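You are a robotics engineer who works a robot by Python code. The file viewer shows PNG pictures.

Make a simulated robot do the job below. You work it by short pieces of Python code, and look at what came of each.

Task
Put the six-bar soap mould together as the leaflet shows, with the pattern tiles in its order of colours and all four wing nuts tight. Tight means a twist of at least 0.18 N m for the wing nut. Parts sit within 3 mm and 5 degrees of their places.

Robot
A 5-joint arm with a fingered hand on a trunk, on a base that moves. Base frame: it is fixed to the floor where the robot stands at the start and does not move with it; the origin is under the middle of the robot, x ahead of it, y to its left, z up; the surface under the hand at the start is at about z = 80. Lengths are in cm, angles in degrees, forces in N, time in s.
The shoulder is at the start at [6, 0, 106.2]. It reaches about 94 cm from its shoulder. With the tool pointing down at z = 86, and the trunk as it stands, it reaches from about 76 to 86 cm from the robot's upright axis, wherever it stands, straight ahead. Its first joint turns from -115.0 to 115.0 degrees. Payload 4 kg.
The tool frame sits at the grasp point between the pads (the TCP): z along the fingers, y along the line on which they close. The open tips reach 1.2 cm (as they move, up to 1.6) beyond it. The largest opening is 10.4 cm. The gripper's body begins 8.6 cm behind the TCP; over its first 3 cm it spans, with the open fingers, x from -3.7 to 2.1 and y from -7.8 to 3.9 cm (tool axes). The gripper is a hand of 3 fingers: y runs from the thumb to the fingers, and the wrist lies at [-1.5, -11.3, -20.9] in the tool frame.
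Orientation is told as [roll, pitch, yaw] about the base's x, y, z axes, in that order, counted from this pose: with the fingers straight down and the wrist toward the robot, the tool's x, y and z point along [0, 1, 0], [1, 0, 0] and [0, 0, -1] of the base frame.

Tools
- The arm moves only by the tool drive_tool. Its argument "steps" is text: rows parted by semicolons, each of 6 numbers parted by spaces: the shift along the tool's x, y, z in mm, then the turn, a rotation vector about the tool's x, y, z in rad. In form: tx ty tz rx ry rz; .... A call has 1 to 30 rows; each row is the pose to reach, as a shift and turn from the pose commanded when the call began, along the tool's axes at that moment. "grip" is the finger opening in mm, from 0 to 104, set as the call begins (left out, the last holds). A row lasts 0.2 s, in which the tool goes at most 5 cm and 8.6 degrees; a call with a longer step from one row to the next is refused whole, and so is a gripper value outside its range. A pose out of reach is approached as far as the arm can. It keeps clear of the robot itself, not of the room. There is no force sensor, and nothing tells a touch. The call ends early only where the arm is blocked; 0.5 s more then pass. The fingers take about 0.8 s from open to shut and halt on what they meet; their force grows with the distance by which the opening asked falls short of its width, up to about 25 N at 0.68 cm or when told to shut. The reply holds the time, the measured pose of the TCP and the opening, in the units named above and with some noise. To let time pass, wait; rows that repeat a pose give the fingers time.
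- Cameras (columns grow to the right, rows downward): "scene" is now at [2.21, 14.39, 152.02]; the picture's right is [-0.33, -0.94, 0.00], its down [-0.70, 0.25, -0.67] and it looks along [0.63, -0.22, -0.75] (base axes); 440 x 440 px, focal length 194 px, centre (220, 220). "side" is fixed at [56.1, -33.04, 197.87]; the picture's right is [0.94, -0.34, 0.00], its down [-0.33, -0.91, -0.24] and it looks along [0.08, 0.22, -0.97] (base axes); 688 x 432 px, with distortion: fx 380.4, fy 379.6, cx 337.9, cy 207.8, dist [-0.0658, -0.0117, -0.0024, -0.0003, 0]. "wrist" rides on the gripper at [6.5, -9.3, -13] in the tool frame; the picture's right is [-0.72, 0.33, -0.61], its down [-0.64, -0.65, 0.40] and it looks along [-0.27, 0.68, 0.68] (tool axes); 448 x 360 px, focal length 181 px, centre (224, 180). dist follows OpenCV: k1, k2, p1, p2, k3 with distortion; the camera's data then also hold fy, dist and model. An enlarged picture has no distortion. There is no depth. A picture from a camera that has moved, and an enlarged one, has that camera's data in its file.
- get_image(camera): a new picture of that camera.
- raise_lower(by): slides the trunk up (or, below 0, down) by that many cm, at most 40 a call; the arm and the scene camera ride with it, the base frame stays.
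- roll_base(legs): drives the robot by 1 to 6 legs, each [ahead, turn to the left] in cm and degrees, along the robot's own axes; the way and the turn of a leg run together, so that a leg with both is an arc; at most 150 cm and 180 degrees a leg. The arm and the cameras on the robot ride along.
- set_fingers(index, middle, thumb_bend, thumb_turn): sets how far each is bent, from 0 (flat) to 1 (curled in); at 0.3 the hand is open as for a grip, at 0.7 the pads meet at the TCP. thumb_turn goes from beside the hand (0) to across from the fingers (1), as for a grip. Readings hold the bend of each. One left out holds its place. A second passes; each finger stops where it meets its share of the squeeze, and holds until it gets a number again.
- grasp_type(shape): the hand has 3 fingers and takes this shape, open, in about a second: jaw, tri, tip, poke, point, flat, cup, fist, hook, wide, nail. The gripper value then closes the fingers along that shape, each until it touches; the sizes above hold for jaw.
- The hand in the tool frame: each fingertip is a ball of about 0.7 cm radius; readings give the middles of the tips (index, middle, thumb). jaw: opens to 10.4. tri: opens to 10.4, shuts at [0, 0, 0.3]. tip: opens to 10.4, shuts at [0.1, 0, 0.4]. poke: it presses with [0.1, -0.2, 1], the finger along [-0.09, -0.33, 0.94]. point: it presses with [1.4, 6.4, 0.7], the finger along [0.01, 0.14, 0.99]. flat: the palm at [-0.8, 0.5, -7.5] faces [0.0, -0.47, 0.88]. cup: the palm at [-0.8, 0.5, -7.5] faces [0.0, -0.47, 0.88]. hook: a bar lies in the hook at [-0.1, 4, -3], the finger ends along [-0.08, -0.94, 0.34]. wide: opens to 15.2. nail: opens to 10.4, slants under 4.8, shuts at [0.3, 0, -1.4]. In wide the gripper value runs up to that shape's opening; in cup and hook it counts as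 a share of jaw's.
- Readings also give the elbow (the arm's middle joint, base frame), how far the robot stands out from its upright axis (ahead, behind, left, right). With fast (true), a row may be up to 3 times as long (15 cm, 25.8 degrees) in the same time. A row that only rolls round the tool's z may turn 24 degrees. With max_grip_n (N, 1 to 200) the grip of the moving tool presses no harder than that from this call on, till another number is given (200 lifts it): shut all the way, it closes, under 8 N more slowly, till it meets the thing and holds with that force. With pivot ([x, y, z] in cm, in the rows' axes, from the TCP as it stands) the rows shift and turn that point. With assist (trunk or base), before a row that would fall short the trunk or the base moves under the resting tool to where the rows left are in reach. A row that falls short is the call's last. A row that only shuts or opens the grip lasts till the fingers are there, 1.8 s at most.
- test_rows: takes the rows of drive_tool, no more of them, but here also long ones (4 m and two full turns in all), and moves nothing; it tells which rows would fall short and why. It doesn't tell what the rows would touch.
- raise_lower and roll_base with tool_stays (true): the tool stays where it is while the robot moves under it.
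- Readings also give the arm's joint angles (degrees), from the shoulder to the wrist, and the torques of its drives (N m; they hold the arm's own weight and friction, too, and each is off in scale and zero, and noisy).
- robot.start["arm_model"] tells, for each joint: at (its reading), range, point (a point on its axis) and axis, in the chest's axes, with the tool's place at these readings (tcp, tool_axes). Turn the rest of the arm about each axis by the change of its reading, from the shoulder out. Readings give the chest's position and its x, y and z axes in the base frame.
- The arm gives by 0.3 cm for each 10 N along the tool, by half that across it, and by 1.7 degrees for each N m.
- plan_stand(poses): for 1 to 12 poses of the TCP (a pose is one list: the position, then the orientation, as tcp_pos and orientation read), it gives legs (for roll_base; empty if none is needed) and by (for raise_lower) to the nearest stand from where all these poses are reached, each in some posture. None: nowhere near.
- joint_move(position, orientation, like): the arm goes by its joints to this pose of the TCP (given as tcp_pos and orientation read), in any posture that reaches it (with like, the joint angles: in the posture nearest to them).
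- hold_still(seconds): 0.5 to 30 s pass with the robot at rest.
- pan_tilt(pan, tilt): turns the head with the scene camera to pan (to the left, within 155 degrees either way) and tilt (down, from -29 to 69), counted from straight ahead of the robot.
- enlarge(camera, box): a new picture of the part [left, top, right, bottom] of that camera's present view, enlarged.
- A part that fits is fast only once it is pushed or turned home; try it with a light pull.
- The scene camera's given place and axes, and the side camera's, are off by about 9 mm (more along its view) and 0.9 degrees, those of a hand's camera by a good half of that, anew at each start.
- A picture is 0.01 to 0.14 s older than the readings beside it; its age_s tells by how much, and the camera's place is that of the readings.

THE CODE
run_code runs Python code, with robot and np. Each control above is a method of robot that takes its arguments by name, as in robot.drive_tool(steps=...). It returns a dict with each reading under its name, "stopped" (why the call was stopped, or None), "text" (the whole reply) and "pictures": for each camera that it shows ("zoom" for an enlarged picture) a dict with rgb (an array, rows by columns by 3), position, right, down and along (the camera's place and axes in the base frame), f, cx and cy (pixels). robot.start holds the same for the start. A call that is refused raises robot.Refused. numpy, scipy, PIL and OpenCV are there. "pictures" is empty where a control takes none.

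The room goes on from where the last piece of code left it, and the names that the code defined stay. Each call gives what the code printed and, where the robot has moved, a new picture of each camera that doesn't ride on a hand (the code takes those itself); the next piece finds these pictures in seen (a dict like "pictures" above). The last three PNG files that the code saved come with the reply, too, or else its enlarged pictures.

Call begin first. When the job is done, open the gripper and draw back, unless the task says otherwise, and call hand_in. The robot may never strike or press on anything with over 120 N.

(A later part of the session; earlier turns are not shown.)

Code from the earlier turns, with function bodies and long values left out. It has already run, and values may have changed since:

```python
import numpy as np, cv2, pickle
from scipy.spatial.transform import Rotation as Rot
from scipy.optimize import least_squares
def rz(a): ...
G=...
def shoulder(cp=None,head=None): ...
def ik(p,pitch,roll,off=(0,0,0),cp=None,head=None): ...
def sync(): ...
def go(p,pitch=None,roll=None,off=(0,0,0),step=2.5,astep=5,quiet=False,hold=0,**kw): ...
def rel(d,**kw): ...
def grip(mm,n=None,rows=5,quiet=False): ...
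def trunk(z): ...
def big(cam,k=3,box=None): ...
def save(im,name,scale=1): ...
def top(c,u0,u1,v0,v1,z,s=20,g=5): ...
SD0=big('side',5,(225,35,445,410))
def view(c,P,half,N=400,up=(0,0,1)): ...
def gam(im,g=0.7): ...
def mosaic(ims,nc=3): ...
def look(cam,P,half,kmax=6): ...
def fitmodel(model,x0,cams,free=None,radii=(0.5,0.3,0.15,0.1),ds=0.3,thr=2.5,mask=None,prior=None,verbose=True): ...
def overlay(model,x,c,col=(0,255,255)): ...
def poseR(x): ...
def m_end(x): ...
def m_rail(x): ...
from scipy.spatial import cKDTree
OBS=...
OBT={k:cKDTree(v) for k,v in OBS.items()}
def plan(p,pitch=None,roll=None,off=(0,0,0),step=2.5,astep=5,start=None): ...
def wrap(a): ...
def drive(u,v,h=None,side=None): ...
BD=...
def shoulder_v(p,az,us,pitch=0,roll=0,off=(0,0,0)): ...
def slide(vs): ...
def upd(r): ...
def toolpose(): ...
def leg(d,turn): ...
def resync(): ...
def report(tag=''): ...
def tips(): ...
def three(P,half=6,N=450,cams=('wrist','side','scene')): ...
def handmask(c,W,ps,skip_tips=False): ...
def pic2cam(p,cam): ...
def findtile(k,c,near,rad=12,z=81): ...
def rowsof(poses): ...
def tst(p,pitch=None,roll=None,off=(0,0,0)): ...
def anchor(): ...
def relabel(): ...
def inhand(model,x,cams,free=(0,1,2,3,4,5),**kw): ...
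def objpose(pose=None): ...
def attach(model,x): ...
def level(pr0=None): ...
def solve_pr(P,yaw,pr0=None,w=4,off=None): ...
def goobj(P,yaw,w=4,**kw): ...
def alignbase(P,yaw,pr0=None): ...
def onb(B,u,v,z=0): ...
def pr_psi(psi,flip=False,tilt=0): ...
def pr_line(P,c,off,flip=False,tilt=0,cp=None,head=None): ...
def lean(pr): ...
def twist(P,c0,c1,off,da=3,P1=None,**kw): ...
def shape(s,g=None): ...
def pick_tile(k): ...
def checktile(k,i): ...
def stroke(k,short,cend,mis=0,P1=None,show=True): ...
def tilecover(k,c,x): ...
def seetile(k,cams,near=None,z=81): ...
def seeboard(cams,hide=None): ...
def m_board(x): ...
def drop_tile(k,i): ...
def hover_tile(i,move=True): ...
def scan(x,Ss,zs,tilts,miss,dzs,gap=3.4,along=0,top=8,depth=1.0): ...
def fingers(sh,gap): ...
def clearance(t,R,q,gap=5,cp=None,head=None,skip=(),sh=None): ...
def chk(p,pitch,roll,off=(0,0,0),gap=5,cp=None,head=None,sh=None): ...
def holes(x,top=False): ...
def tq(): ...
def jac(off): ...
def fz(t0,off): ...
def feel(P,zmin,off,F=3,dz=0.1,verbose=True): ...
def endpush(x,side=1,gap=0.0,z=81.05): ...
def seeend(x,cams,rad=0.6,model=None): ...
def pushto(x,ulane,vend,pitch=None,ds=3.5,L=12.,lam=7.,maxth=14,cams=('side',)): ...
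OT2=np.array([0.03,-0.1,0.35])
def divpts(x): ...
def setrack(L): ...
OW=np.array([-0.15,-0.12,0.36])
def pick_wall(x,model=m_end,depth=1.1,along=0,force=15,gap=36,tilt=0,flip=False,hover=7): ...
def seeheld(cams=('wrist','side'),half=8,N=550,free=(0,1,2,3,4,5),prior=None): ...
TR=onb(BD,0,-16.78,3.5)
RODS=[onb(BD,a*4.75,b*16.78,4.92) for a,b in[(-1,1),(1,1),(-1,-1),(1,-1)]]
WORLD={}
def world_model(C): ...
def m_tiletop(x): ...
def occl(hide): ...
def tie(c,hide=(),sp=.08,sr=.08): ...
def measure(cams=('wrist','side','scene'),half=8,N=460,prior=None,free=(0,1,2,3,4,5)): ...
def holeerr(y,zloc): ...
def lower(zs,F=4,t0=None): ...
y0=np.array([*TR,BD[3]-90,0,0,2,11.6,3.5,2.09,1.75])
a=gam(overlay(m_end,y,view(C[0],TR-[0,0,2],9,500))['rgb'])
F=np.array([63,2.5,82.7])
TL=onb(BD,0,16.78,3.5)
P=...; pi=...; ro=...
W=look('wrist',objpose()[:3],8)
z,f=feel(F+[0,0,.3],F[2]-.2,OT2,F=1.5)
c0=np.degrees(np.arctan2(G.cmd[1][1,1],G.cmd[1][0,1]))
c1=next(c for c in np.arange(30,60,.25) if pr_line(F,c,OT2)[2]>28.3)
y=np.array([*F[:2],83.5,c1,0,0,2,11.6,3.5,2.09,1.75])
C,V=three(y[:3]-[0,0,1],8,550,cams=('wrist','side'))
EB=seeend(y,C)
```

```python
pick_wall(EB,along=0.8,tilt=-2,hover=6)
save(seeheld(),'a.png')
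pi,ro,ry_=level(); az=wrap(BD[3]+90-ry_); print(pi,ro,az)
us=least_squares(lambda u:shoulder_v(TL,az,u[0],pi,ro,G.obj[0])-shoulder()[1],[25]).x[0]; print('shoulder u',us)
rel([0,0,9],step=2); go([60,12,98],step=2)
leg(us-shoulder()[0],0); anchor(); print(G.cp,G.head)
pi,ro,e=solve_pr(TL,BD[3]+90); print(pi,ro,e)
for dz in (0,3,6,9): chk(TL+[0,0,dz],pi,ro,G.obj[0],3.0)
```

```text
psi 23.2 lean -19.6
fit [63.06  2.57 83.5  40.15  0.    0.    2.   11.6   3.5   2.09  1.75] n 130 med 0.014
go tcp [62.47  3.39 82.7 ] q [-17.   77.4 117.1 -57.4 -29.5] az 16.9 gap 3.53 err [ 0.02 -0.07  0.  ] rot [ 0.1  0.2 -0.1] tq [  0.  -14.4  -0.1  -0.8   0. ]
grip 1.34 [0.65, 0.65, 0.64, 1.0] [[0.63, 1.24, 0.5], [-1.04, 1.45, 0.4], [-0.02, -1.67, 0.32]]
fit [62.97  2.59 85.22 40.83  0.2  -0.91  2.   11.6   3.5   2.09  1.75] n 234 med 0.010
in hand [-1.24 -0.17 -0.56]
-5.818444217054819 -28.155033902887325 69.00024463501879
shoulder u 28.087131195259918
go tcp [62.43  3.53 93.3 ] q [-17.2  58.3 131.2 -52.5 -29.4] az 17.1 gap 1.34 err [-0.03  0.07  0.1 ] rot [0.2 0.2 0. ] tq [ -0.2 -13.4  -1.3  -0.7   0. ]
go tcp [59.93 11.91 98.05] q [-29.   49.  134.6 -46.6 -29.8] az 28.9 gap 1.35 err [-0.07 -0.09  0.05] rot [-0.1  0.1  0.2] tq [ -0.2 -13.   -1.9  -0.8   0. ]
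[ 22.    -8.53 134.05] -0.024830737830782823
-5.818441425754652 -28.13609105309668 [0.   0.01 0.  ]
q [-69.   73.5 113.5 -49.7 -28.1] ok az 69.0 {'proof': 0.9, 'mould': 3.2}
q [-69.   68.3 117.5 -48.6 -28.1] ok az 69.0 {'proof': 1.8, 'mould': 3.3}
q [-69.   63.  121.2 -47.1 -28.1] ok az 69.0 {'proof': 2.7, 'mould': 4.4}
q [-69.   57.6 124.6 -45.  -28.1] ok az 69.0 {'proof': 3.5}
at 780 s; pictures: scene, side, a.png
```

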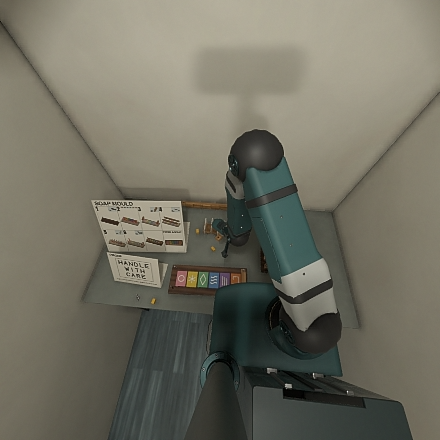

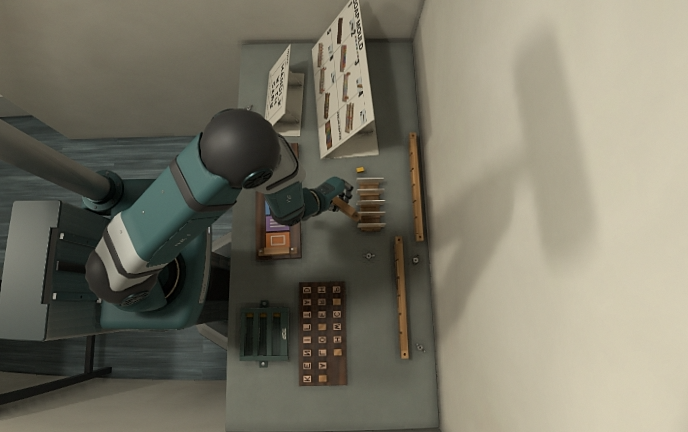

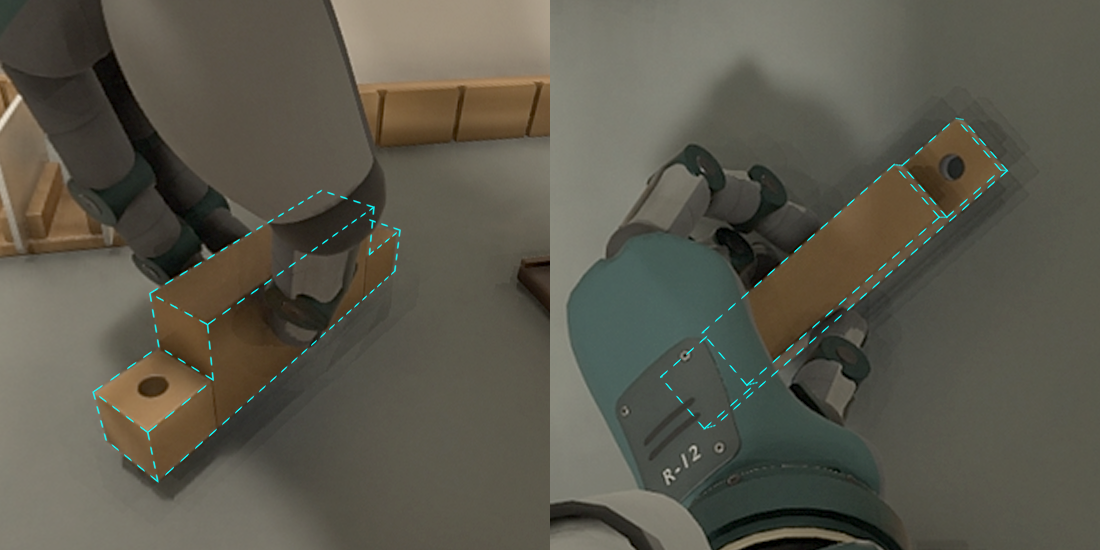

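```python
go([50,24,97],step=2); goobj(TL+[0,0,9],BD[3]+90,step=1.5); relabel()
goobj(TL+[0,0,5.6],BD[3]+90,step=1)
save(measure(),'a.png'); print(holeerr(objpose(),-3.5))
```

```text
go tcp [50.07 23.86 96.93] q [-56.5  51.4 139.5 -54.  -29.8] az 56.5 gap 1.39 err [ 0.07 -0.14 -0.07] rot [-0.1 -0.1  0. ] tq [ -0.1 -12.5  -0.7  -0.8   0. ]
pitch,roll -5.8 -28.2 orientation error [-0. -0. -0.]
go tcp [44.87 34.46 93.44] q [-69.1  57.8 124.6 -45.1 -28.4] az 69.1 gap 1.39 err [ 0.01 -0.06 -0.16] rot [-0.2 -0.1  0.3] tq [ -0.1 -14.4  -1.8  -0.8  -0. ]
pitch,roll -5.8 -28.2 orientation error [-0.   -0.01 -0.  ]
go tcp [44.89 34.53 90.28] q [-69.1  63.5 121.  -47.3 -28.3] az 69.1 gap 1.39 err [0.03 0.01 0.08] rot [-0.  -0.1  0.2] tq [  0.  -14.6  -2.2  -0.8  -0. ]
 tie wrist [0.   0.08 0.02 0.04 0.   0.01]
 tie scene [ 0.  0.  0. -0. -0.  0.]
fit [45.89 34.51 91.1  91.83  0.54  1.09  2.   11.6   3.5   2.09  1.75] n 417 med 0.015
[[-0.03  0.15  0.76]
 [-0.03  0.13  0.57]]
at 786 s; pictures: scene, side, a.png
```

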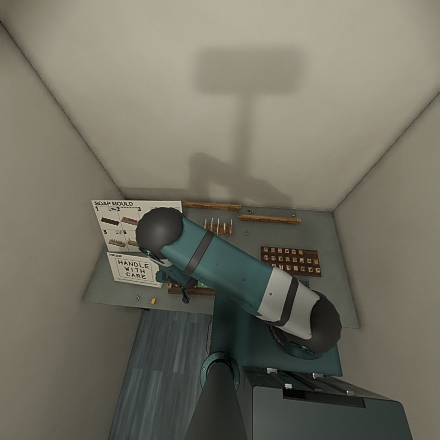

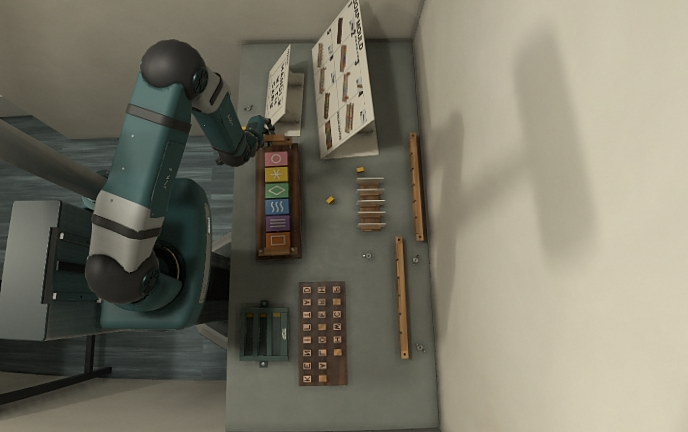

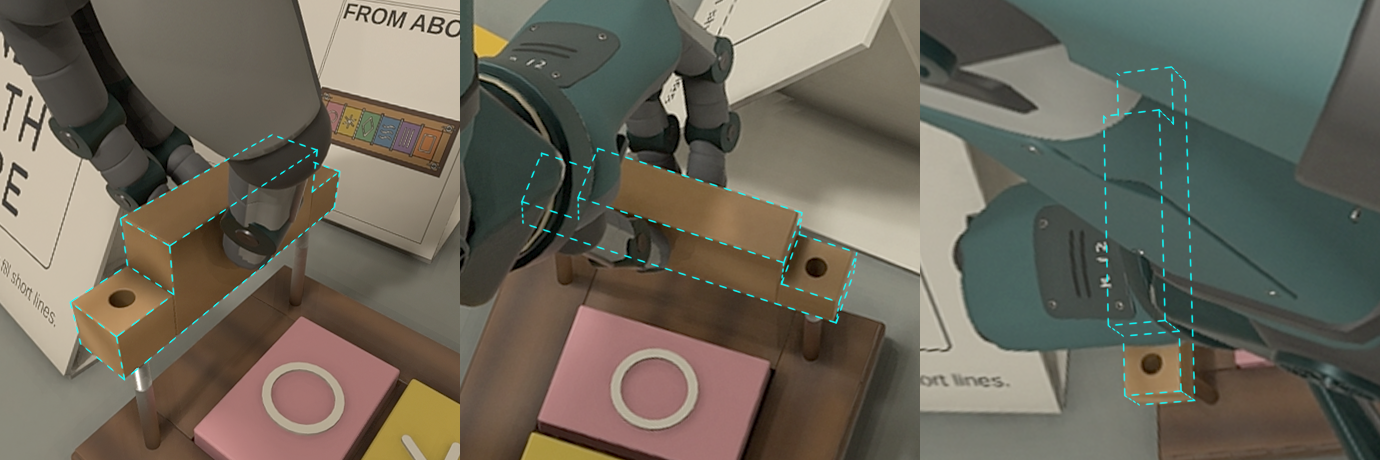

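```python
goobj(TL+[0,0,5.25],BD[3]+90,step=.3)
measure(('wrist','side')); e=holeerr(objpose(),-3.5); print(e)
d=-e.mean(0); d[2]=0
if np.hypot(*d[:2])>0.025: rel(d+[0,0,-.05],quiet=True); measure(('wrist','side')); print(holeerr(objpose(),-3.5))
z=objpose()[2]
ok=lower(np.arange(z-.12,89.7,-0.14),F=2.5)
save(measure(('wrist','side')),'a.png'); print(holeerr(objpose(),-3.5))
```

```text
pitch,roll -6.7 -28.6 orientation error [0.21 0.54 0.03]
go tcp [44.82 34.31 89.96] q [-69.1  64.4 121.2 -49.2 -28.4] az 69.1 gap 1.4 err [-0.04 -0.05  0.02] rot [-0.1  0.2 -0. ] tq [ -0.  -15.2  -1.6  -0.8   0. ]
 tie wrist [ 0.03  0.14  0.   -0.01  0.01  0.03]
fit [45.85 34.31 90.86 93.41  0.18  1.28  2.   11.6   3.5   2.09  1.75] n 377 med 0.019
[[-0.07 -0.16  0.53]
 [-0.08  0.09  0.31]]
 tie wrist [-0.    0.04 -0.06  0.01  0.01  0.01]
fit [45.93 34.32 90.73 93.39  0.17  1.15  2.   11.6   3.5   2.09  1.75] n 380 med 0.019
[[ 0.01 -0.15  0.38]
 [-0.    0.1   0.19]]
90.61:0.0/0.08 90.47:0.0/0.12 90.33:-0.4/0.07 90.19:-0.4/0.11 90.05:-0.4/0.05 89.91:0.4/0.03 89.77:-0.2/-0.02
 tie wrist [ 0.06  0.   -0.04 -0.03  0.01  0.01]
fit [45.88 34.31 89.74 93.35  0.4   1.29  2.   11.6   3.5   2.09  1.75] n 380 med 0.017
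[[-0.05 -0.17 -0.59]
 [-0.06  0.07 -0.8 ]]
at 791 s; pictures: scene, side, a.png
```

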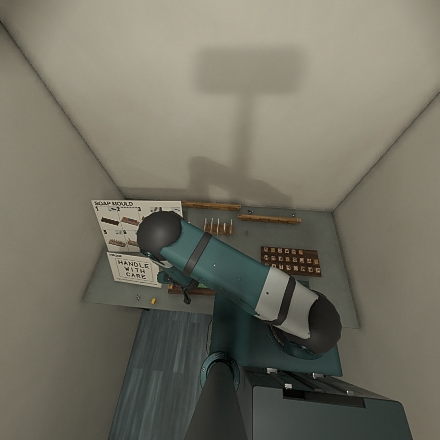

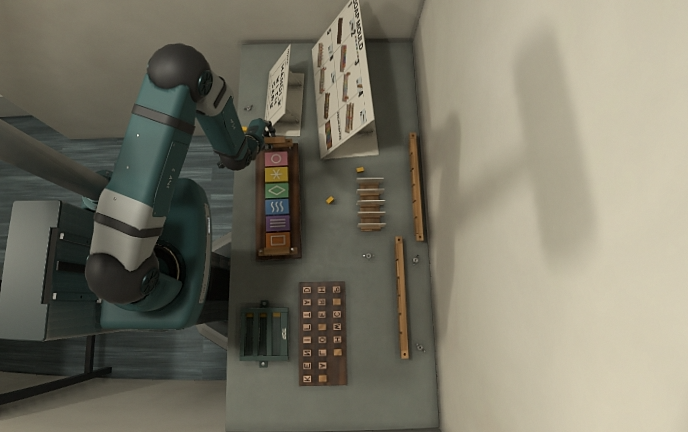

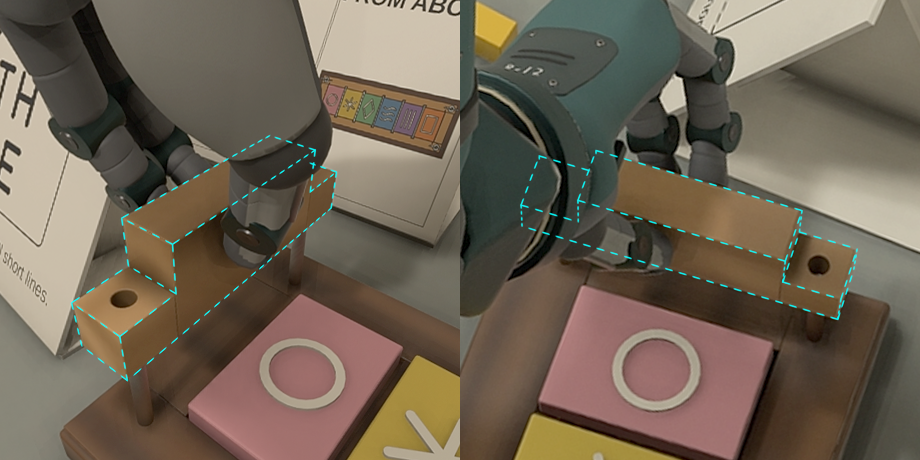

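```python
ok=lower(list(np.arange(89.4,85.9,-0.35))+list(np.arange(85.85,85.25,-0.1)),F=3.5)
print(objpose()[:6])
save(measure(('wrist','side')),'a.png'); print(holeerr(objpose(),-3.5))
```

```text
89.40:0.7/0.11 89.05:0.1/0.08 88.70:0.7/0.12 88.35:0.4/0.05 88.00:-0.2/0.12 87.65:0.8/0.06 87.30:-0.6/0.05 86.95:0.3/0.05 86.60:0.4/0.04 86.25:-0.8/0.11 85.85:-0.5/0.01 85.75:-0.6/-0.00 85.65:1.5/0.06 85.55:0.4/0.03 85.45:2.7/0.13 85.35:3.3/0.20
[45.83 34.32 85.55 93.36  0.3   1.22]
 tie wrist [ 0.1  -0.06 -0.07 -0.01  0.01  0.  ]
fit [45.89 34.21 85.61 92.6  -0.3   0.56  2.   11.6   3.5   2.09  1.75] n 357 med 0.017
[[ 0.01 -0.17 -4.78]
 [ 0.   -0.05 -4.87]]
at 801 s; pictures: scene, side, a.png
```

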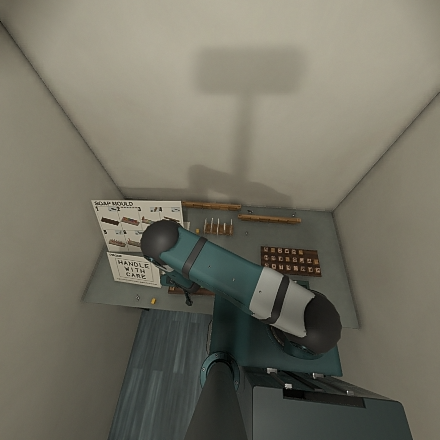

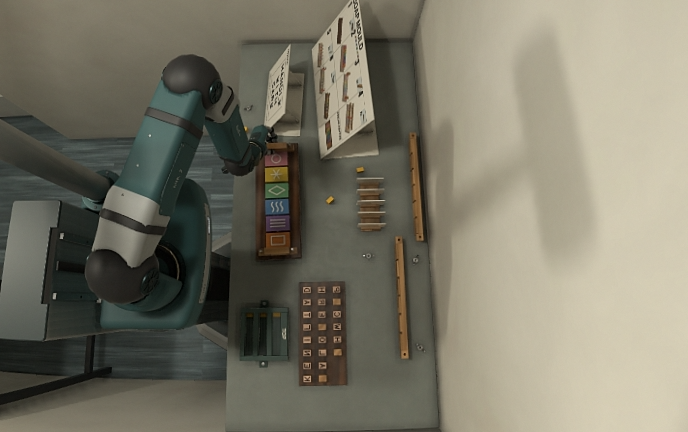

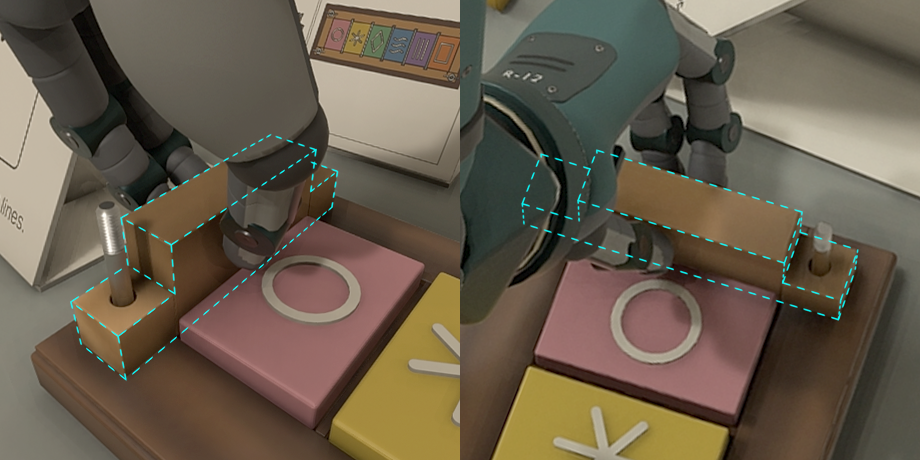

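```python
rel([0,0,.2],quiet=True); rel([0,.09,0],quiet=True); rel([0,0,-.12],quiet=True)
grip(29); rel([0,-0.1,7],step=1); go([52,20,98],step=2); go([62,2,98],0,0)
yl=np.array([*TL,BD[3]+90,0,0,2,11.6,3.5,2.09,1.75])
C=[tie(look('scene',BD[:3],21),[(m_end,yl)],sp=.3,sr=.3),big('side',6,(250,140,305,262))]
for nm,y0_ in (('endL',yl),('endR',y0)):
    y=fitmodel(m_end,y0_,C,free=[0,1,2,3],mask=handmask,radii=(.2,.12,.08),thr=1.5,verbose=False); print(nm,(y[:3]-y0_[:3])@rz(BD[3]),y[3]-y0_[3]); y[2]=85.52; WORLD[nm]=(m_end,y)
save(gam(np.vstack([overlay(*WORLD['endL'],overlay(*WORLD['endR'],view(c,BD[:3],21,(1400,480),up=(1,0,0))))['rgb'] for c in C])),'a.png')
```

```text
grip 2.88 [0.58, 0.59, 0.59, 1.0] [[0.48, 2.18, 0.43], [-1.13, 2.19, 0.37], [-0.04, -2.34, 0.31]]
go tcp [44.77 34.31 91.72] q [-69.1  61.4 123.3 -48.4 -28.5] az 69.1 gap 2.88 err [-0.   -0.14 -0.08] rot [-0.   0.1 -0.1] tq [  0.  -15.   -1.5  -0.6  -0. ]
go tcp [49.5  25.07 95.75] q [-57.9  54.3 137.4 -55.6 -28.5] az 57.9 gap 2.88 err [-2.5   5.07 -2.25] rot [ 0.2 -0.   7.4] tq [  0.4 -12.5  -1.   -0.6  -0.1]
go tcp [61.82  8.32 95.78] q [-24.   51.5 138.6 -46.9   1.6] az 24.0 gap 2.88 err [-0.18  6.32 -2.22] rot [0.8 0.5 7.9] tq [  0.4 -12.6  -0.6  -0.7  -0.1]
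 tie scene [-0.03 -0.01  0.07 -0.11 -0.02 -0.39]
endL [ 0.19  0.15 -0.53] -0.007260684363217251
endR [ 0.08 -0.04  0.08] -0.009494941517331767
at 812 s; pictures: scene, side, a.png
```

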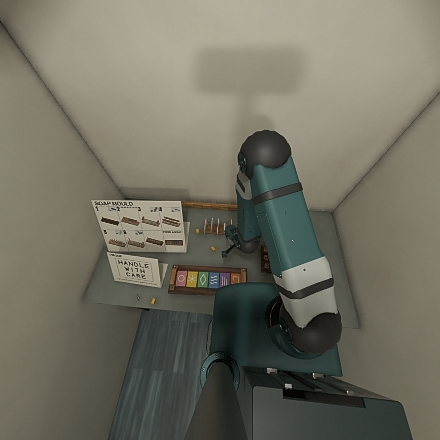

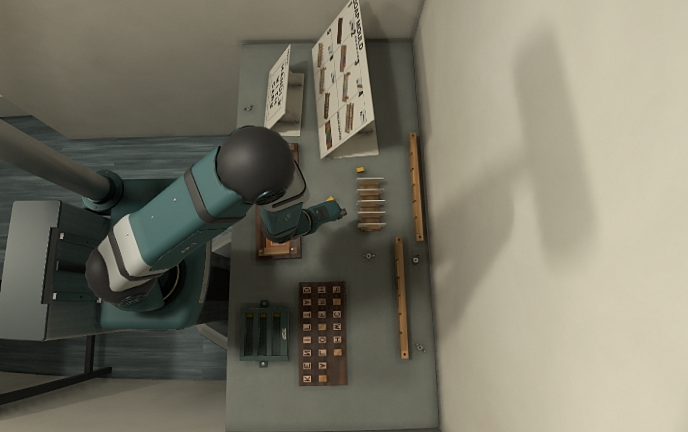

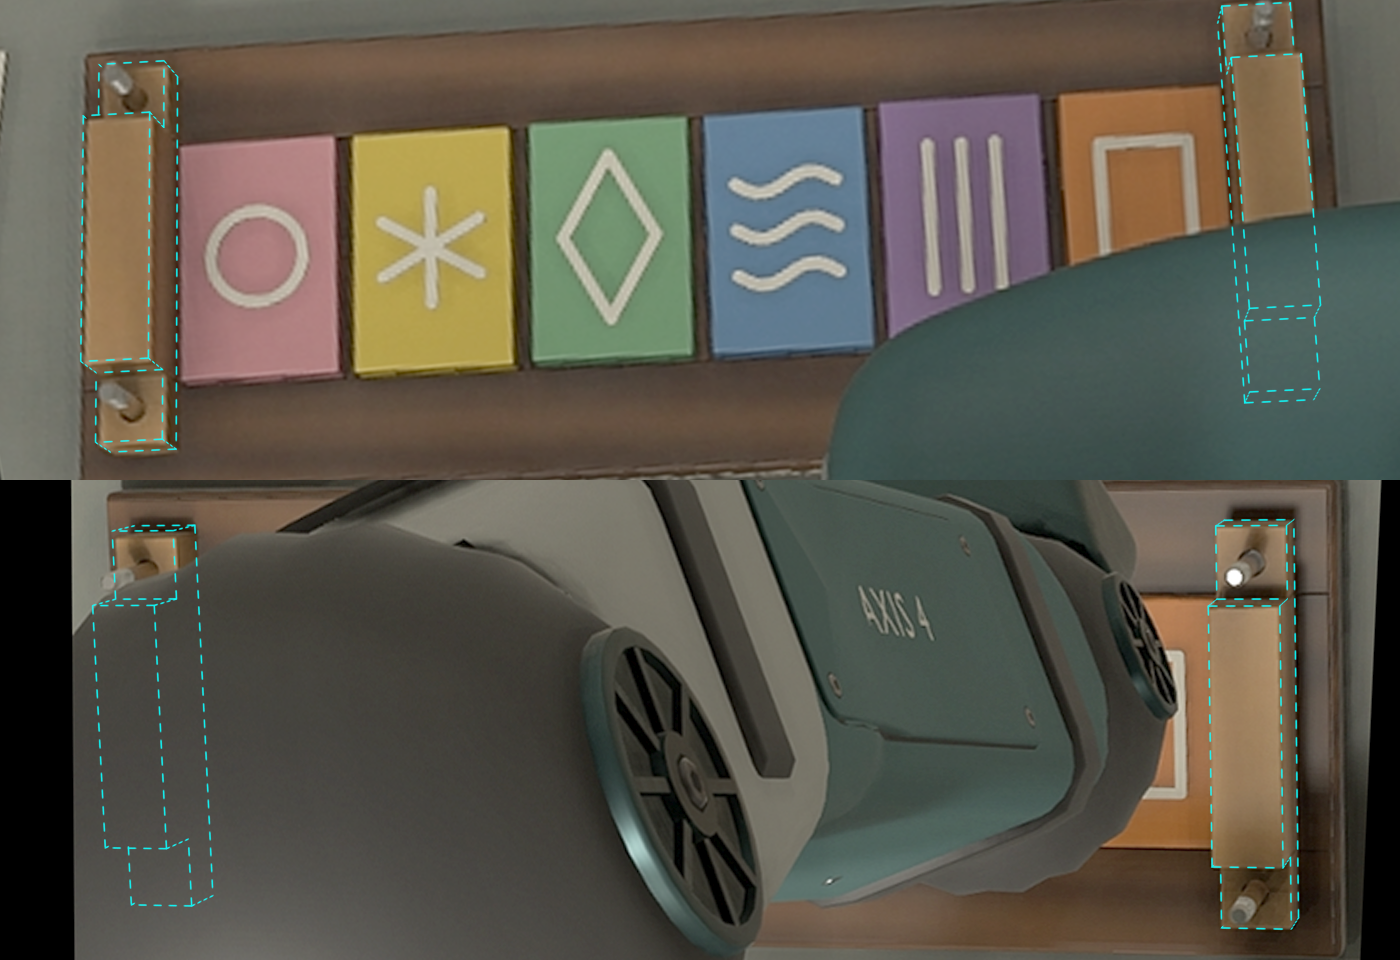

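```python
lib = r'''
def send(poses,**kw):
    for i in range(0,len(poses),30):
        ch=poses[i:i+30]
        r=upd(robot.drive_tool(steps=rowsof(ch),**kw))
        G.cmd=ch[-1]; p,R=toolpose()
        bad=np.linalg.norm(p-G.cmd[0])>1.0 or np.degrees(Rot.from_matrix(R@G.cmd[1].T).magnitude())>3
        if r.get('stopped') or bad or 'short' in r['text']:
            print([l for l in r['text'].split('\n') if ':' not in l[:26] or 'short' in l or 'stop' in l]); report('FELL SHORT'); sync(); raise RuntimeError('fell short')
    return r
'''
open('lib29.py','w').write(lib); exec(lib)
sync(); anchor(); go([74,-14,100],0,0)
C=[tie(look('scene',BD[:3],21),[(m_end,yl)],sp=.3,sr=.3),big('side',6,(250,140,305,262))]
for nm,y0_ in (('endL',yl),('endR',y0)):
    y=fitmodel(m_end,y0_,C,free=[0,1,2,3],mask=handmask,radii=(.2,.12,.08),thr=1.5,verbose=False); print(nm,(y[:3]-y0_[:3])@rz(BD[3]),y[3]-y0_[3]); y[2]=85.52; WORLD[nm]=(m_end,y)
save(gam(overlay(*WORLD['endL'],overlay(*WORLD['endR'],view(C[1],BD[:3],21,(1400,480),up=(1,0,0))))['rgb']),'a.png')
S=big('side',6,(390,125,432,365))
RA=fitmodel(m_rail,[90.51,21.12,83.5,-0.2,0,0,2,35.6,3.5,2.1,1.75],[S],free=[0,1,3],mask=handmask); RB=fitmodel(m_rail,[83.88,-13.13,83.5,0,0,0,2,35.6,3.5,2.1,1.75],[S,SD0],free=[0,1,3],mask=handmask)
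save(np.vstack([top(SD0,87,95,1,41,83.5,35,1),top(SD0,80,88,-33,7,83.5,35,1)]),'b.png')
```

```text
go tcp [ 73.97 -13.91 100.05] q [  8.6  44.6 127.9 -29.6  -0.2] az -8.6 gap 2.88 err [-0.03  0.09  0.05] rot [-0.1 -0.1  0.2] tq [  0.3 -12.9  -3.3  -0.7  -0.1]
 tie scene [-0.03 -0.02  0.09 -0.07  0.02 -0.21]
endL [ 0.02 -0.01  0.16] 0.017357953725934294
endR [ 0.06 -0.02  0.15] -0.5701758266636148
fit [90.49 21.09 83.5  -0.09  0.    0.    2.   35.6   3.5   2.1   1.75] n 392 med 0.009
fit [ 83.89 -13.13  83.5   -0.03   0.     0.     2.    35.6    3.5    2.1    1.75] n 751 med 0.011
at 815 s; pictures: scene, side, a.png, b.png
```

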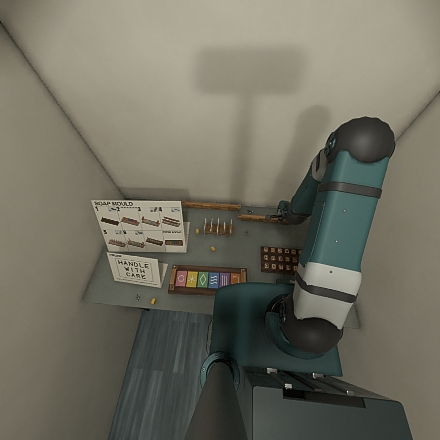

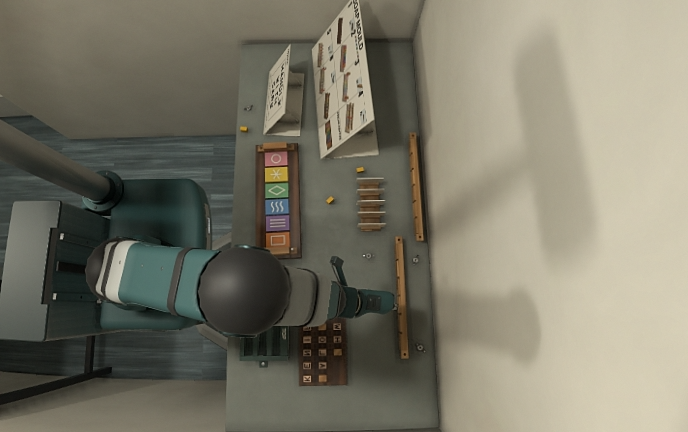

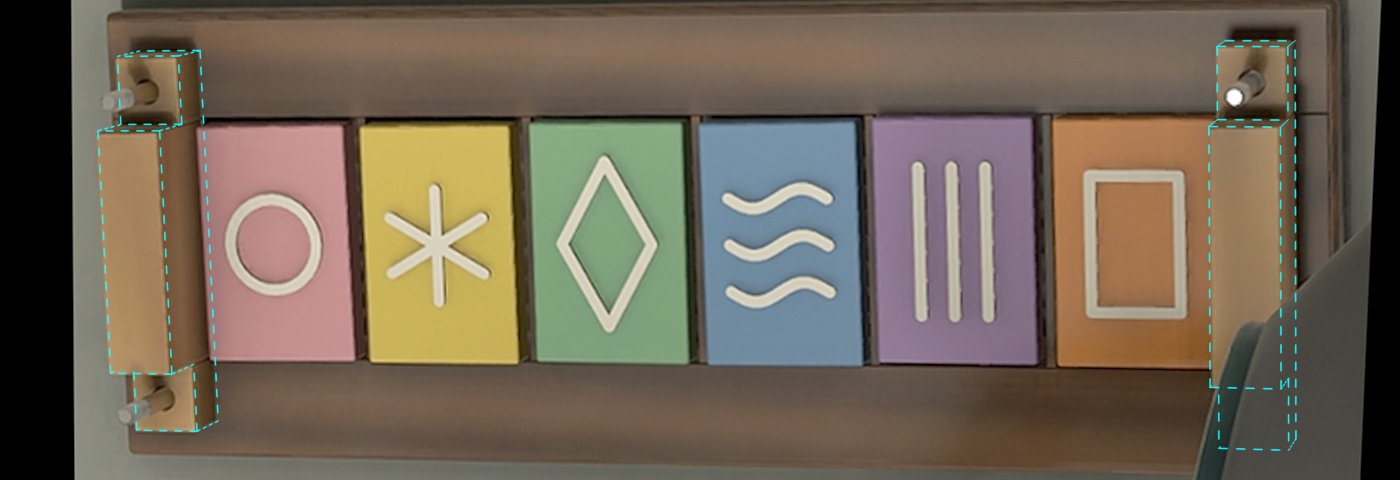

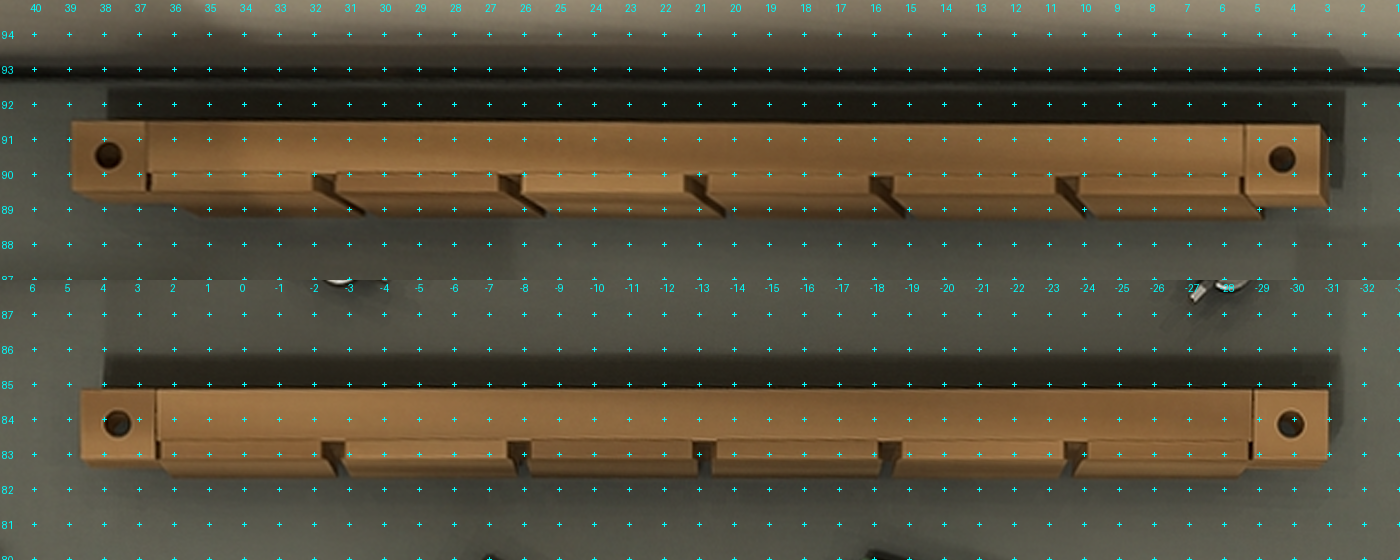

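```python
TN=onb(BD,-4.75,0,3.5); TF=onb(BD,4.75,0,3.5); print(TN,TF)
pi,ro=pr_psi(12); print(pi,ro)
P=RB[:3]+[0,0,-1.1]; vs=shoulder_v(P,RB[3]-12,14,pi,ro,OW); print('pick shoulder v',vs)
cp=np.array([14,vs+6,128.]); chk(P,pi,ro,OW,3.6,cp,-90,'jaw')
t,R,q,az=ik(P,pi,ro,OW,cp,-90); G.obj=(R.T@(RB[:3]-t),R.T@rz(RB[3]))
p2,r2,ry2=level((74,166)); print('flipped',p2,r2,ry2); az=wrap(BD[3]+180-ry2)
vs=shoulder_v(TN,az,14,p2,r2,G.obj[0]); print(az,vs); cp=np.array([14,vs+6,128.])
for dz in (0,6,12): chk(TN+[0,0,dz],p2,r2,G.obj[0],3.6,cp,-90,'jaw')
go([60,0,108],0,0); drive(14,-8.5); drive(14,shoulder_v(P,RB[3]-12,14,pi,ro,OW)+6,-90); trunk(128); anchor()
upd(robot.pan_tilt(pan=80,tilt=62))
```

```text
[41.66 17.4  85.52] [51.16 17.72 85.52]
-0.9708287824223584 -15.08996929924075
pick shoulder v 1.429385386116986
q [-78.   83.4  56.2   2.5 -15.1] ok az -12.0 {'back': 4.6}
flipped 74.97190282713483 164.9100307007604 -168.0000000000009
-10.112573970401627 22.66563984730451
q [-79.9  62.3 111.1  44.6 164.9] ok az -10.1 {}
q [-79.9  52.4 116.7  48.9 164.9] ok az -10.1 {}
q [-79.9  42.5 120.6  54.9 164.9] ok az -10.1 {}
Traceback (most recent call last):
  File "code86", line 9, in <module>
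    go([60,0,108],0,0); drive(14,-8.5); drive(14,shoulder_v(P,RB[3]-12,14,pi,ro,OW)+6,-90); trunk(128); anchor()
    ~~^^^^^^^^^^^^^^^^
AssertionError: ('out of reach', 6, 9, array([ -3.68,  30.13, 147.38, -34.51,   0.  ]))
at 815 s; pictures: none, as the robot has not moved
```

```python
go([70,-4,108],15,0); drive(14,-8.5); drive(14,shoulder_v(P,RB[3]-12,14,pi,ro,OW)+6,-90); trunk(128); anchor()
upd(robot.pan_tilt(pan=80,tilt=62))
go([76,-10,98],0,0)
pick_wall(RB,m_rail,depth=1.1,along=0.0,force=20)
y0=objpose(); C=[big('wrist',2.2,(0,0,448,360)),look('side',y0[:3],20)]
y=inhand(m_rail,y0,C,radii=(0.5,0.3,0.15,0.1),thr=1.5,prior=[.5,.5,.15,3,1,2]+[1]*5)
save(gam(np.vstack([overlay(m_rail,y,view(c,y[:3]-[0,0,1],h,(1300,420),up=(1,0,0)))['rgb'] for c,h in zip(C,(30,20))])),'a.png')
```

```text
go tcp [ 69.88  -3.97 107.98] q [ -4.1  27.9 129.1   1.    0.1] az 4.1 gap 2.87 err [-0.12  0.03 -0.02] rot [ 0.   0.  -0.1] tq [ -0.2 -11.9  -5.4  -0.5  -0. ]
base [ 14.39  -8.39 134.13] head -0.1 shoulder [ 20.39  -8.4  134.13]
base [ 13.72   7.65 133.95] head -90.2 shoulder [ 13.69   1.65 133.95]
go tcp [76.03 -9.78 97.95] q [-78.5  52.   93.9  -2.6   0.3] az -11.6 gap 2.87 err [ 0.03  0.22 -0.05] rot [0.2 0.2 0.1] tq [ -0.  -17.8  -7.4  -0.7  -0. ]
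psi 12.1 lean -9.3
fit [ 83.9  -13.17  83.5   -0.04   0.     0.     2.    35.6    3.5    2.1    1.75] n 262 med 0.012
go tcp [ 84.15 -12.98  82.75] q [-78.1  84.3  54.5   3.1 -15.1] az -12.1 gap 3.48 err [ 0.12 -0.02  0.02] rot [ 0.1 -0.1 -0. ] tq [  0.1 -20.7  -8.2  -0.7  -0. ]
grip 1.32 [0.67, 0.67, 0.62, 1.0] [[0.7, 1.07, 0.36], [-0.93, 1.25, 0.39], [0.0, -1.75, 0.31]]
fit [ 83.78 -13.01  85.08   0.75   1.16   0.08   2.    35.6    3.5    2.1    1.75] n 616 med 0.011
in hand [-0.18 -0.35 -0.87]
at 844 s; pictures: scene, side, a.png
```

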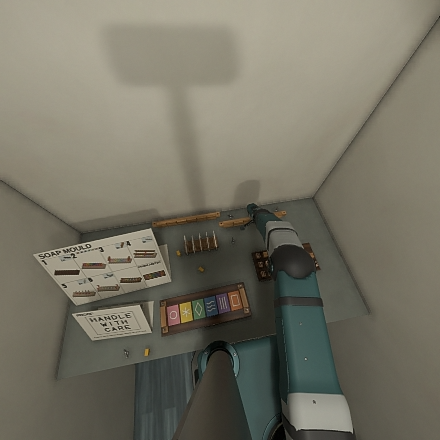

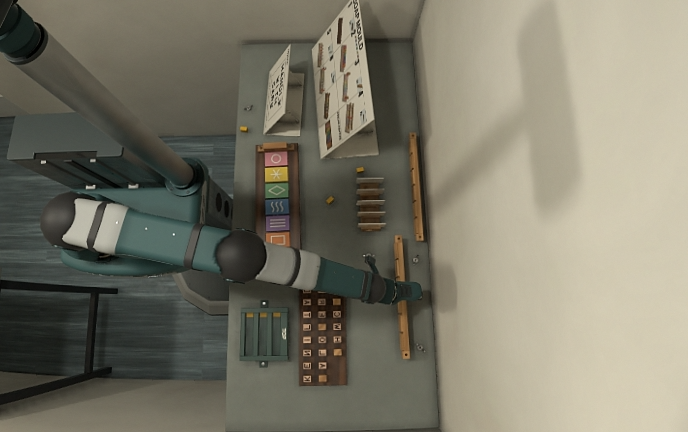

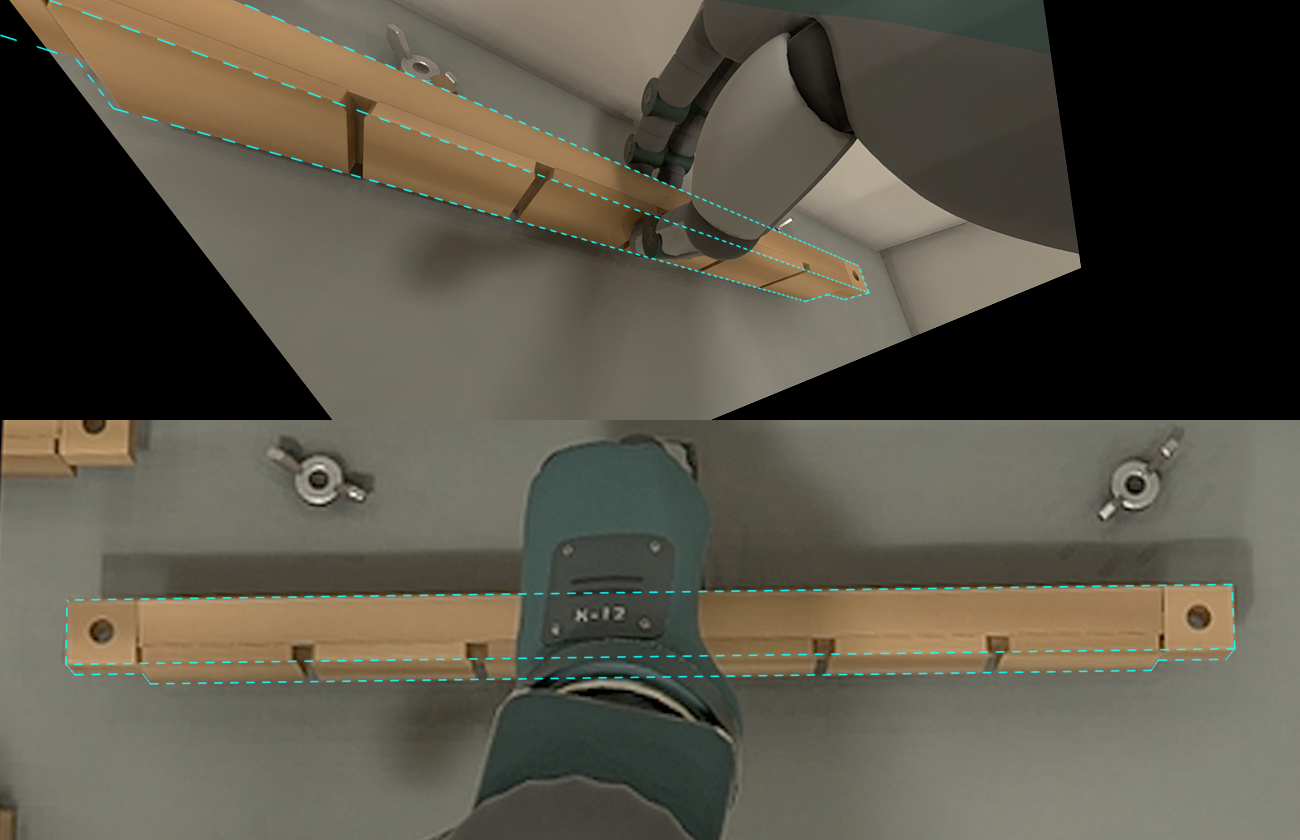

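```python
lib = r'''
def objclear(t,R,skip=('mould',)):
    y=objpose((t,R)); L=y[7]/2-1; P=y[:3]+np.array([(0,s,-1.75) for s in np.linspace(-L,L,19)])@poseR(y).T
    o={k:T.query(P)[0].min()-2.1 for k,T in OBT.items() if k not in skip}
    o['back']=94.1-P[:,0].max()-1.5; o['right']=P[:,1].min()+50; o['z']=P[:,2].min()-1.75-80
    Q=(P-G.cp)@rz(G.head); d=np.maximum(np.maximum([-16,-15,-200]-Q,Q-[15.5,21.5,0]),0); d[:,2]=0
    hi=Q[:,2]>-26; o['robot']=min([99]+list(np.linalg.norm(d[hi],axis=1)-2))
    return o
def goheld(p,pitch=None,roll=None,step=2,astep=3,m=1.0,**kw):
    poses,e=plan(p,pitch,roll,G.obj[0],step,astep); mn={}
    for t,R in poses:
        for k,v in objclear(t,R).items(): mn[k]=min(v,mn.get(k,99))
    print('part clear',{k:round(float(v),1) for k,v in mn.items() if v<8}); assert min(mn.values())>m
    go(p,pitch,roll,G.obj[0],step,astep,**kw)
'''
open('lib30.py','w').write(lib); exec(lib)
goheld([83.5,-13,93],step=1.2)
goheld([63,-12,96])
goheld([63,-12,96],37,G.pr[1],astep=2.5)
goheld([63,-12,96],37,165,astep=3.5)
p2,r2,ry2=level((74,166)); print(p2,r2,ry2)
goheld([60,-10,96],p2,r2,astep=2.5)
y0=objpose(); C=[big('wrist',2.2,(0,0,448,360)),look('side',y0[:3],20)]
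y=inhand(m_rail,y0,C,radii=(0.8,0.5,0.3,0.15,0.1),thr=1.5,prior=[.5,.5,.15,3,1,2]+[1]*5); print(y0[:6])
save(gam(np.vstack([overlay(m_rail,y,view(c,y[:3]-[0,0,1],h,(1300,420),up=(1,0,0)))['rgb'] for c,h in zip(C,(30,20))])),'a.png')
```

```text
part clear {'rack': 3.5, 'z': 2.7}
go tcp [ 83.99 -12.96  92.13] q [-78.1  69.9  67.    4.9 -15.1] az -12.1 gap 1.22 err [0.14 0.01 0.02] rot [ 0.1 -0.2  0. ] tq [  0.1 -20.5  -9.6  -0.8  -0. ]
part clear {'rack': 5.3}
go tcp [ 63.41 -11.98  95.01] q [-74.4  45.9 118.8 -22.8 -15.2] az -15.8 gap 1.0 err [ 0.06  0.01 -0.1 ] rot [ 0.  -0.1  0.2] tq [  0.4 -14.8  -5.8  -0.8  -0. ]
part clear {'type': 7.1}
go tcp [ 62.76 -11.77  95.09] q [-74.4  55.2  87.3  37.4 -15. ] az -15.8 gap 0.95 err [ 0.01  0.05 -0.01] rot [-0.  -0.1 -0. ] tq [  0.1 -18.1  -7.3   0.1  -0.1]
part clear {'type': 7.1, 'frame': 7.2, 'rack': 7.6}
go tcp [ 63.26 -12.22  95.06] q [-75.3  47.9 104.3  27.6 165.1] az -14.9 gap 0.85 err [ 0.01 -0.05 -0.03] rot [-0.1 -0.2  0.1] tq [  0.2 -16.4  -6.4  -0.   -0.1]
76.321531056074 165.30414509294644 -167.45972487538006
part clear {'rack': 7.8}
go tcp [ 59.62 -10.1   95.21] q [-76.7  65.   71.9  82.3 165.4] az -13.5 gap 0.89 err [-0.01 -0.08  0.09] rot [-0.1 -0.1  0.1] tq [  0.2 -19.1  -7.2   0.8  -0. ]
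fit [ 60.21 -10.33  96.49 178.43  -1.62  -5.2    2.    35.6    3.5    2.1    1.75] n 442 med 0.026
in hand [ 0.   -0.56 -1.3 ]
[ 59.99 -10.07  96.1  179.02   0.09   0.1 ]
at 867 s; pictures: scene, side, a.png
```

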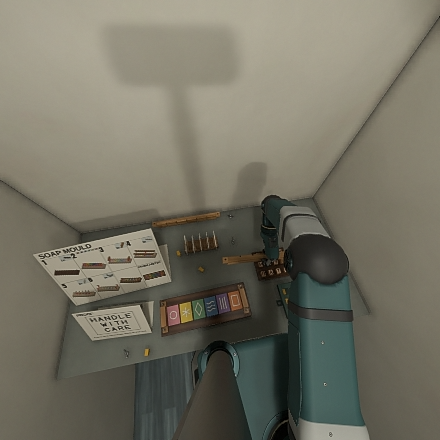

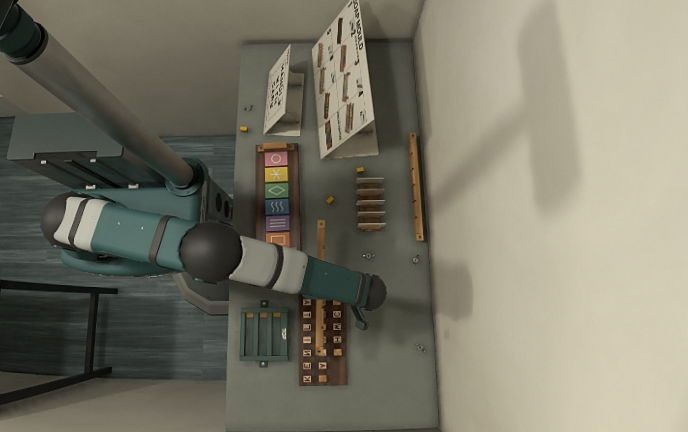

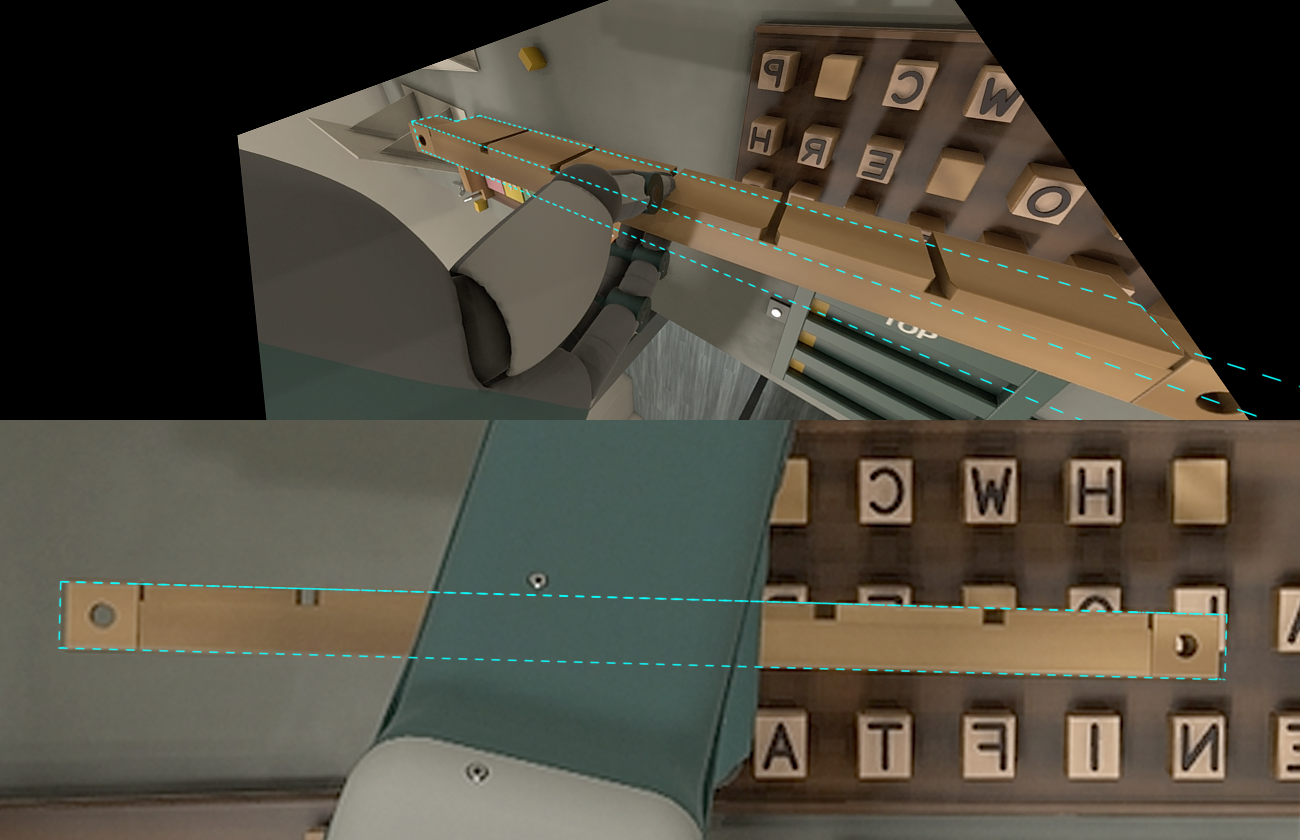

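```python
print(G.r['fingertips'],G.r['bend'])
t,R=toolpose()
Cc=[look('wrist',t,5),look('scene',y[:3],20)]
y1=y0.copy(); y1[2]-=.4; y1[5]=-3
y=inhand(m_rail,y1,C+[Cc[1]],radii=(1.0,0.6,0.3,0.15,0.1),thr=1.5,prior=[1,1,1,3,8,6]+[1]*5)
save(gam(np.vstack([np.hstack([view(Cc[0],t,4.5,(650,500))['rgb'],view(Cc[1],t,6,(650,500))['rgb']]),overlay(m_rail,y,view(C[0],y[:3]-[0,0,1],30,(1300,420),up=(1,0,0)))['rgb'],overlay(m_rail,y,view(Cc[1],y[:3]-[0,0,1],20,(1300,300),up=(1,0,0)))['rgb']])),'a.png')
```

```text
[[0.44, 0.82, 0.3], [-0.99, 0.88, 0.29], [0.3, -1.42, 0.22]] [0.7, 0.69, 0.64, 1.0]
fit [ 60.19 -10.47  95.84 178.35  -1.59  -8.27   2.    35.6    3.5    2.1    1.75] n 720 med 0.017
in hand [ 0.24 -0.56 -0.69]
at 867 s; pictures: a.png
```

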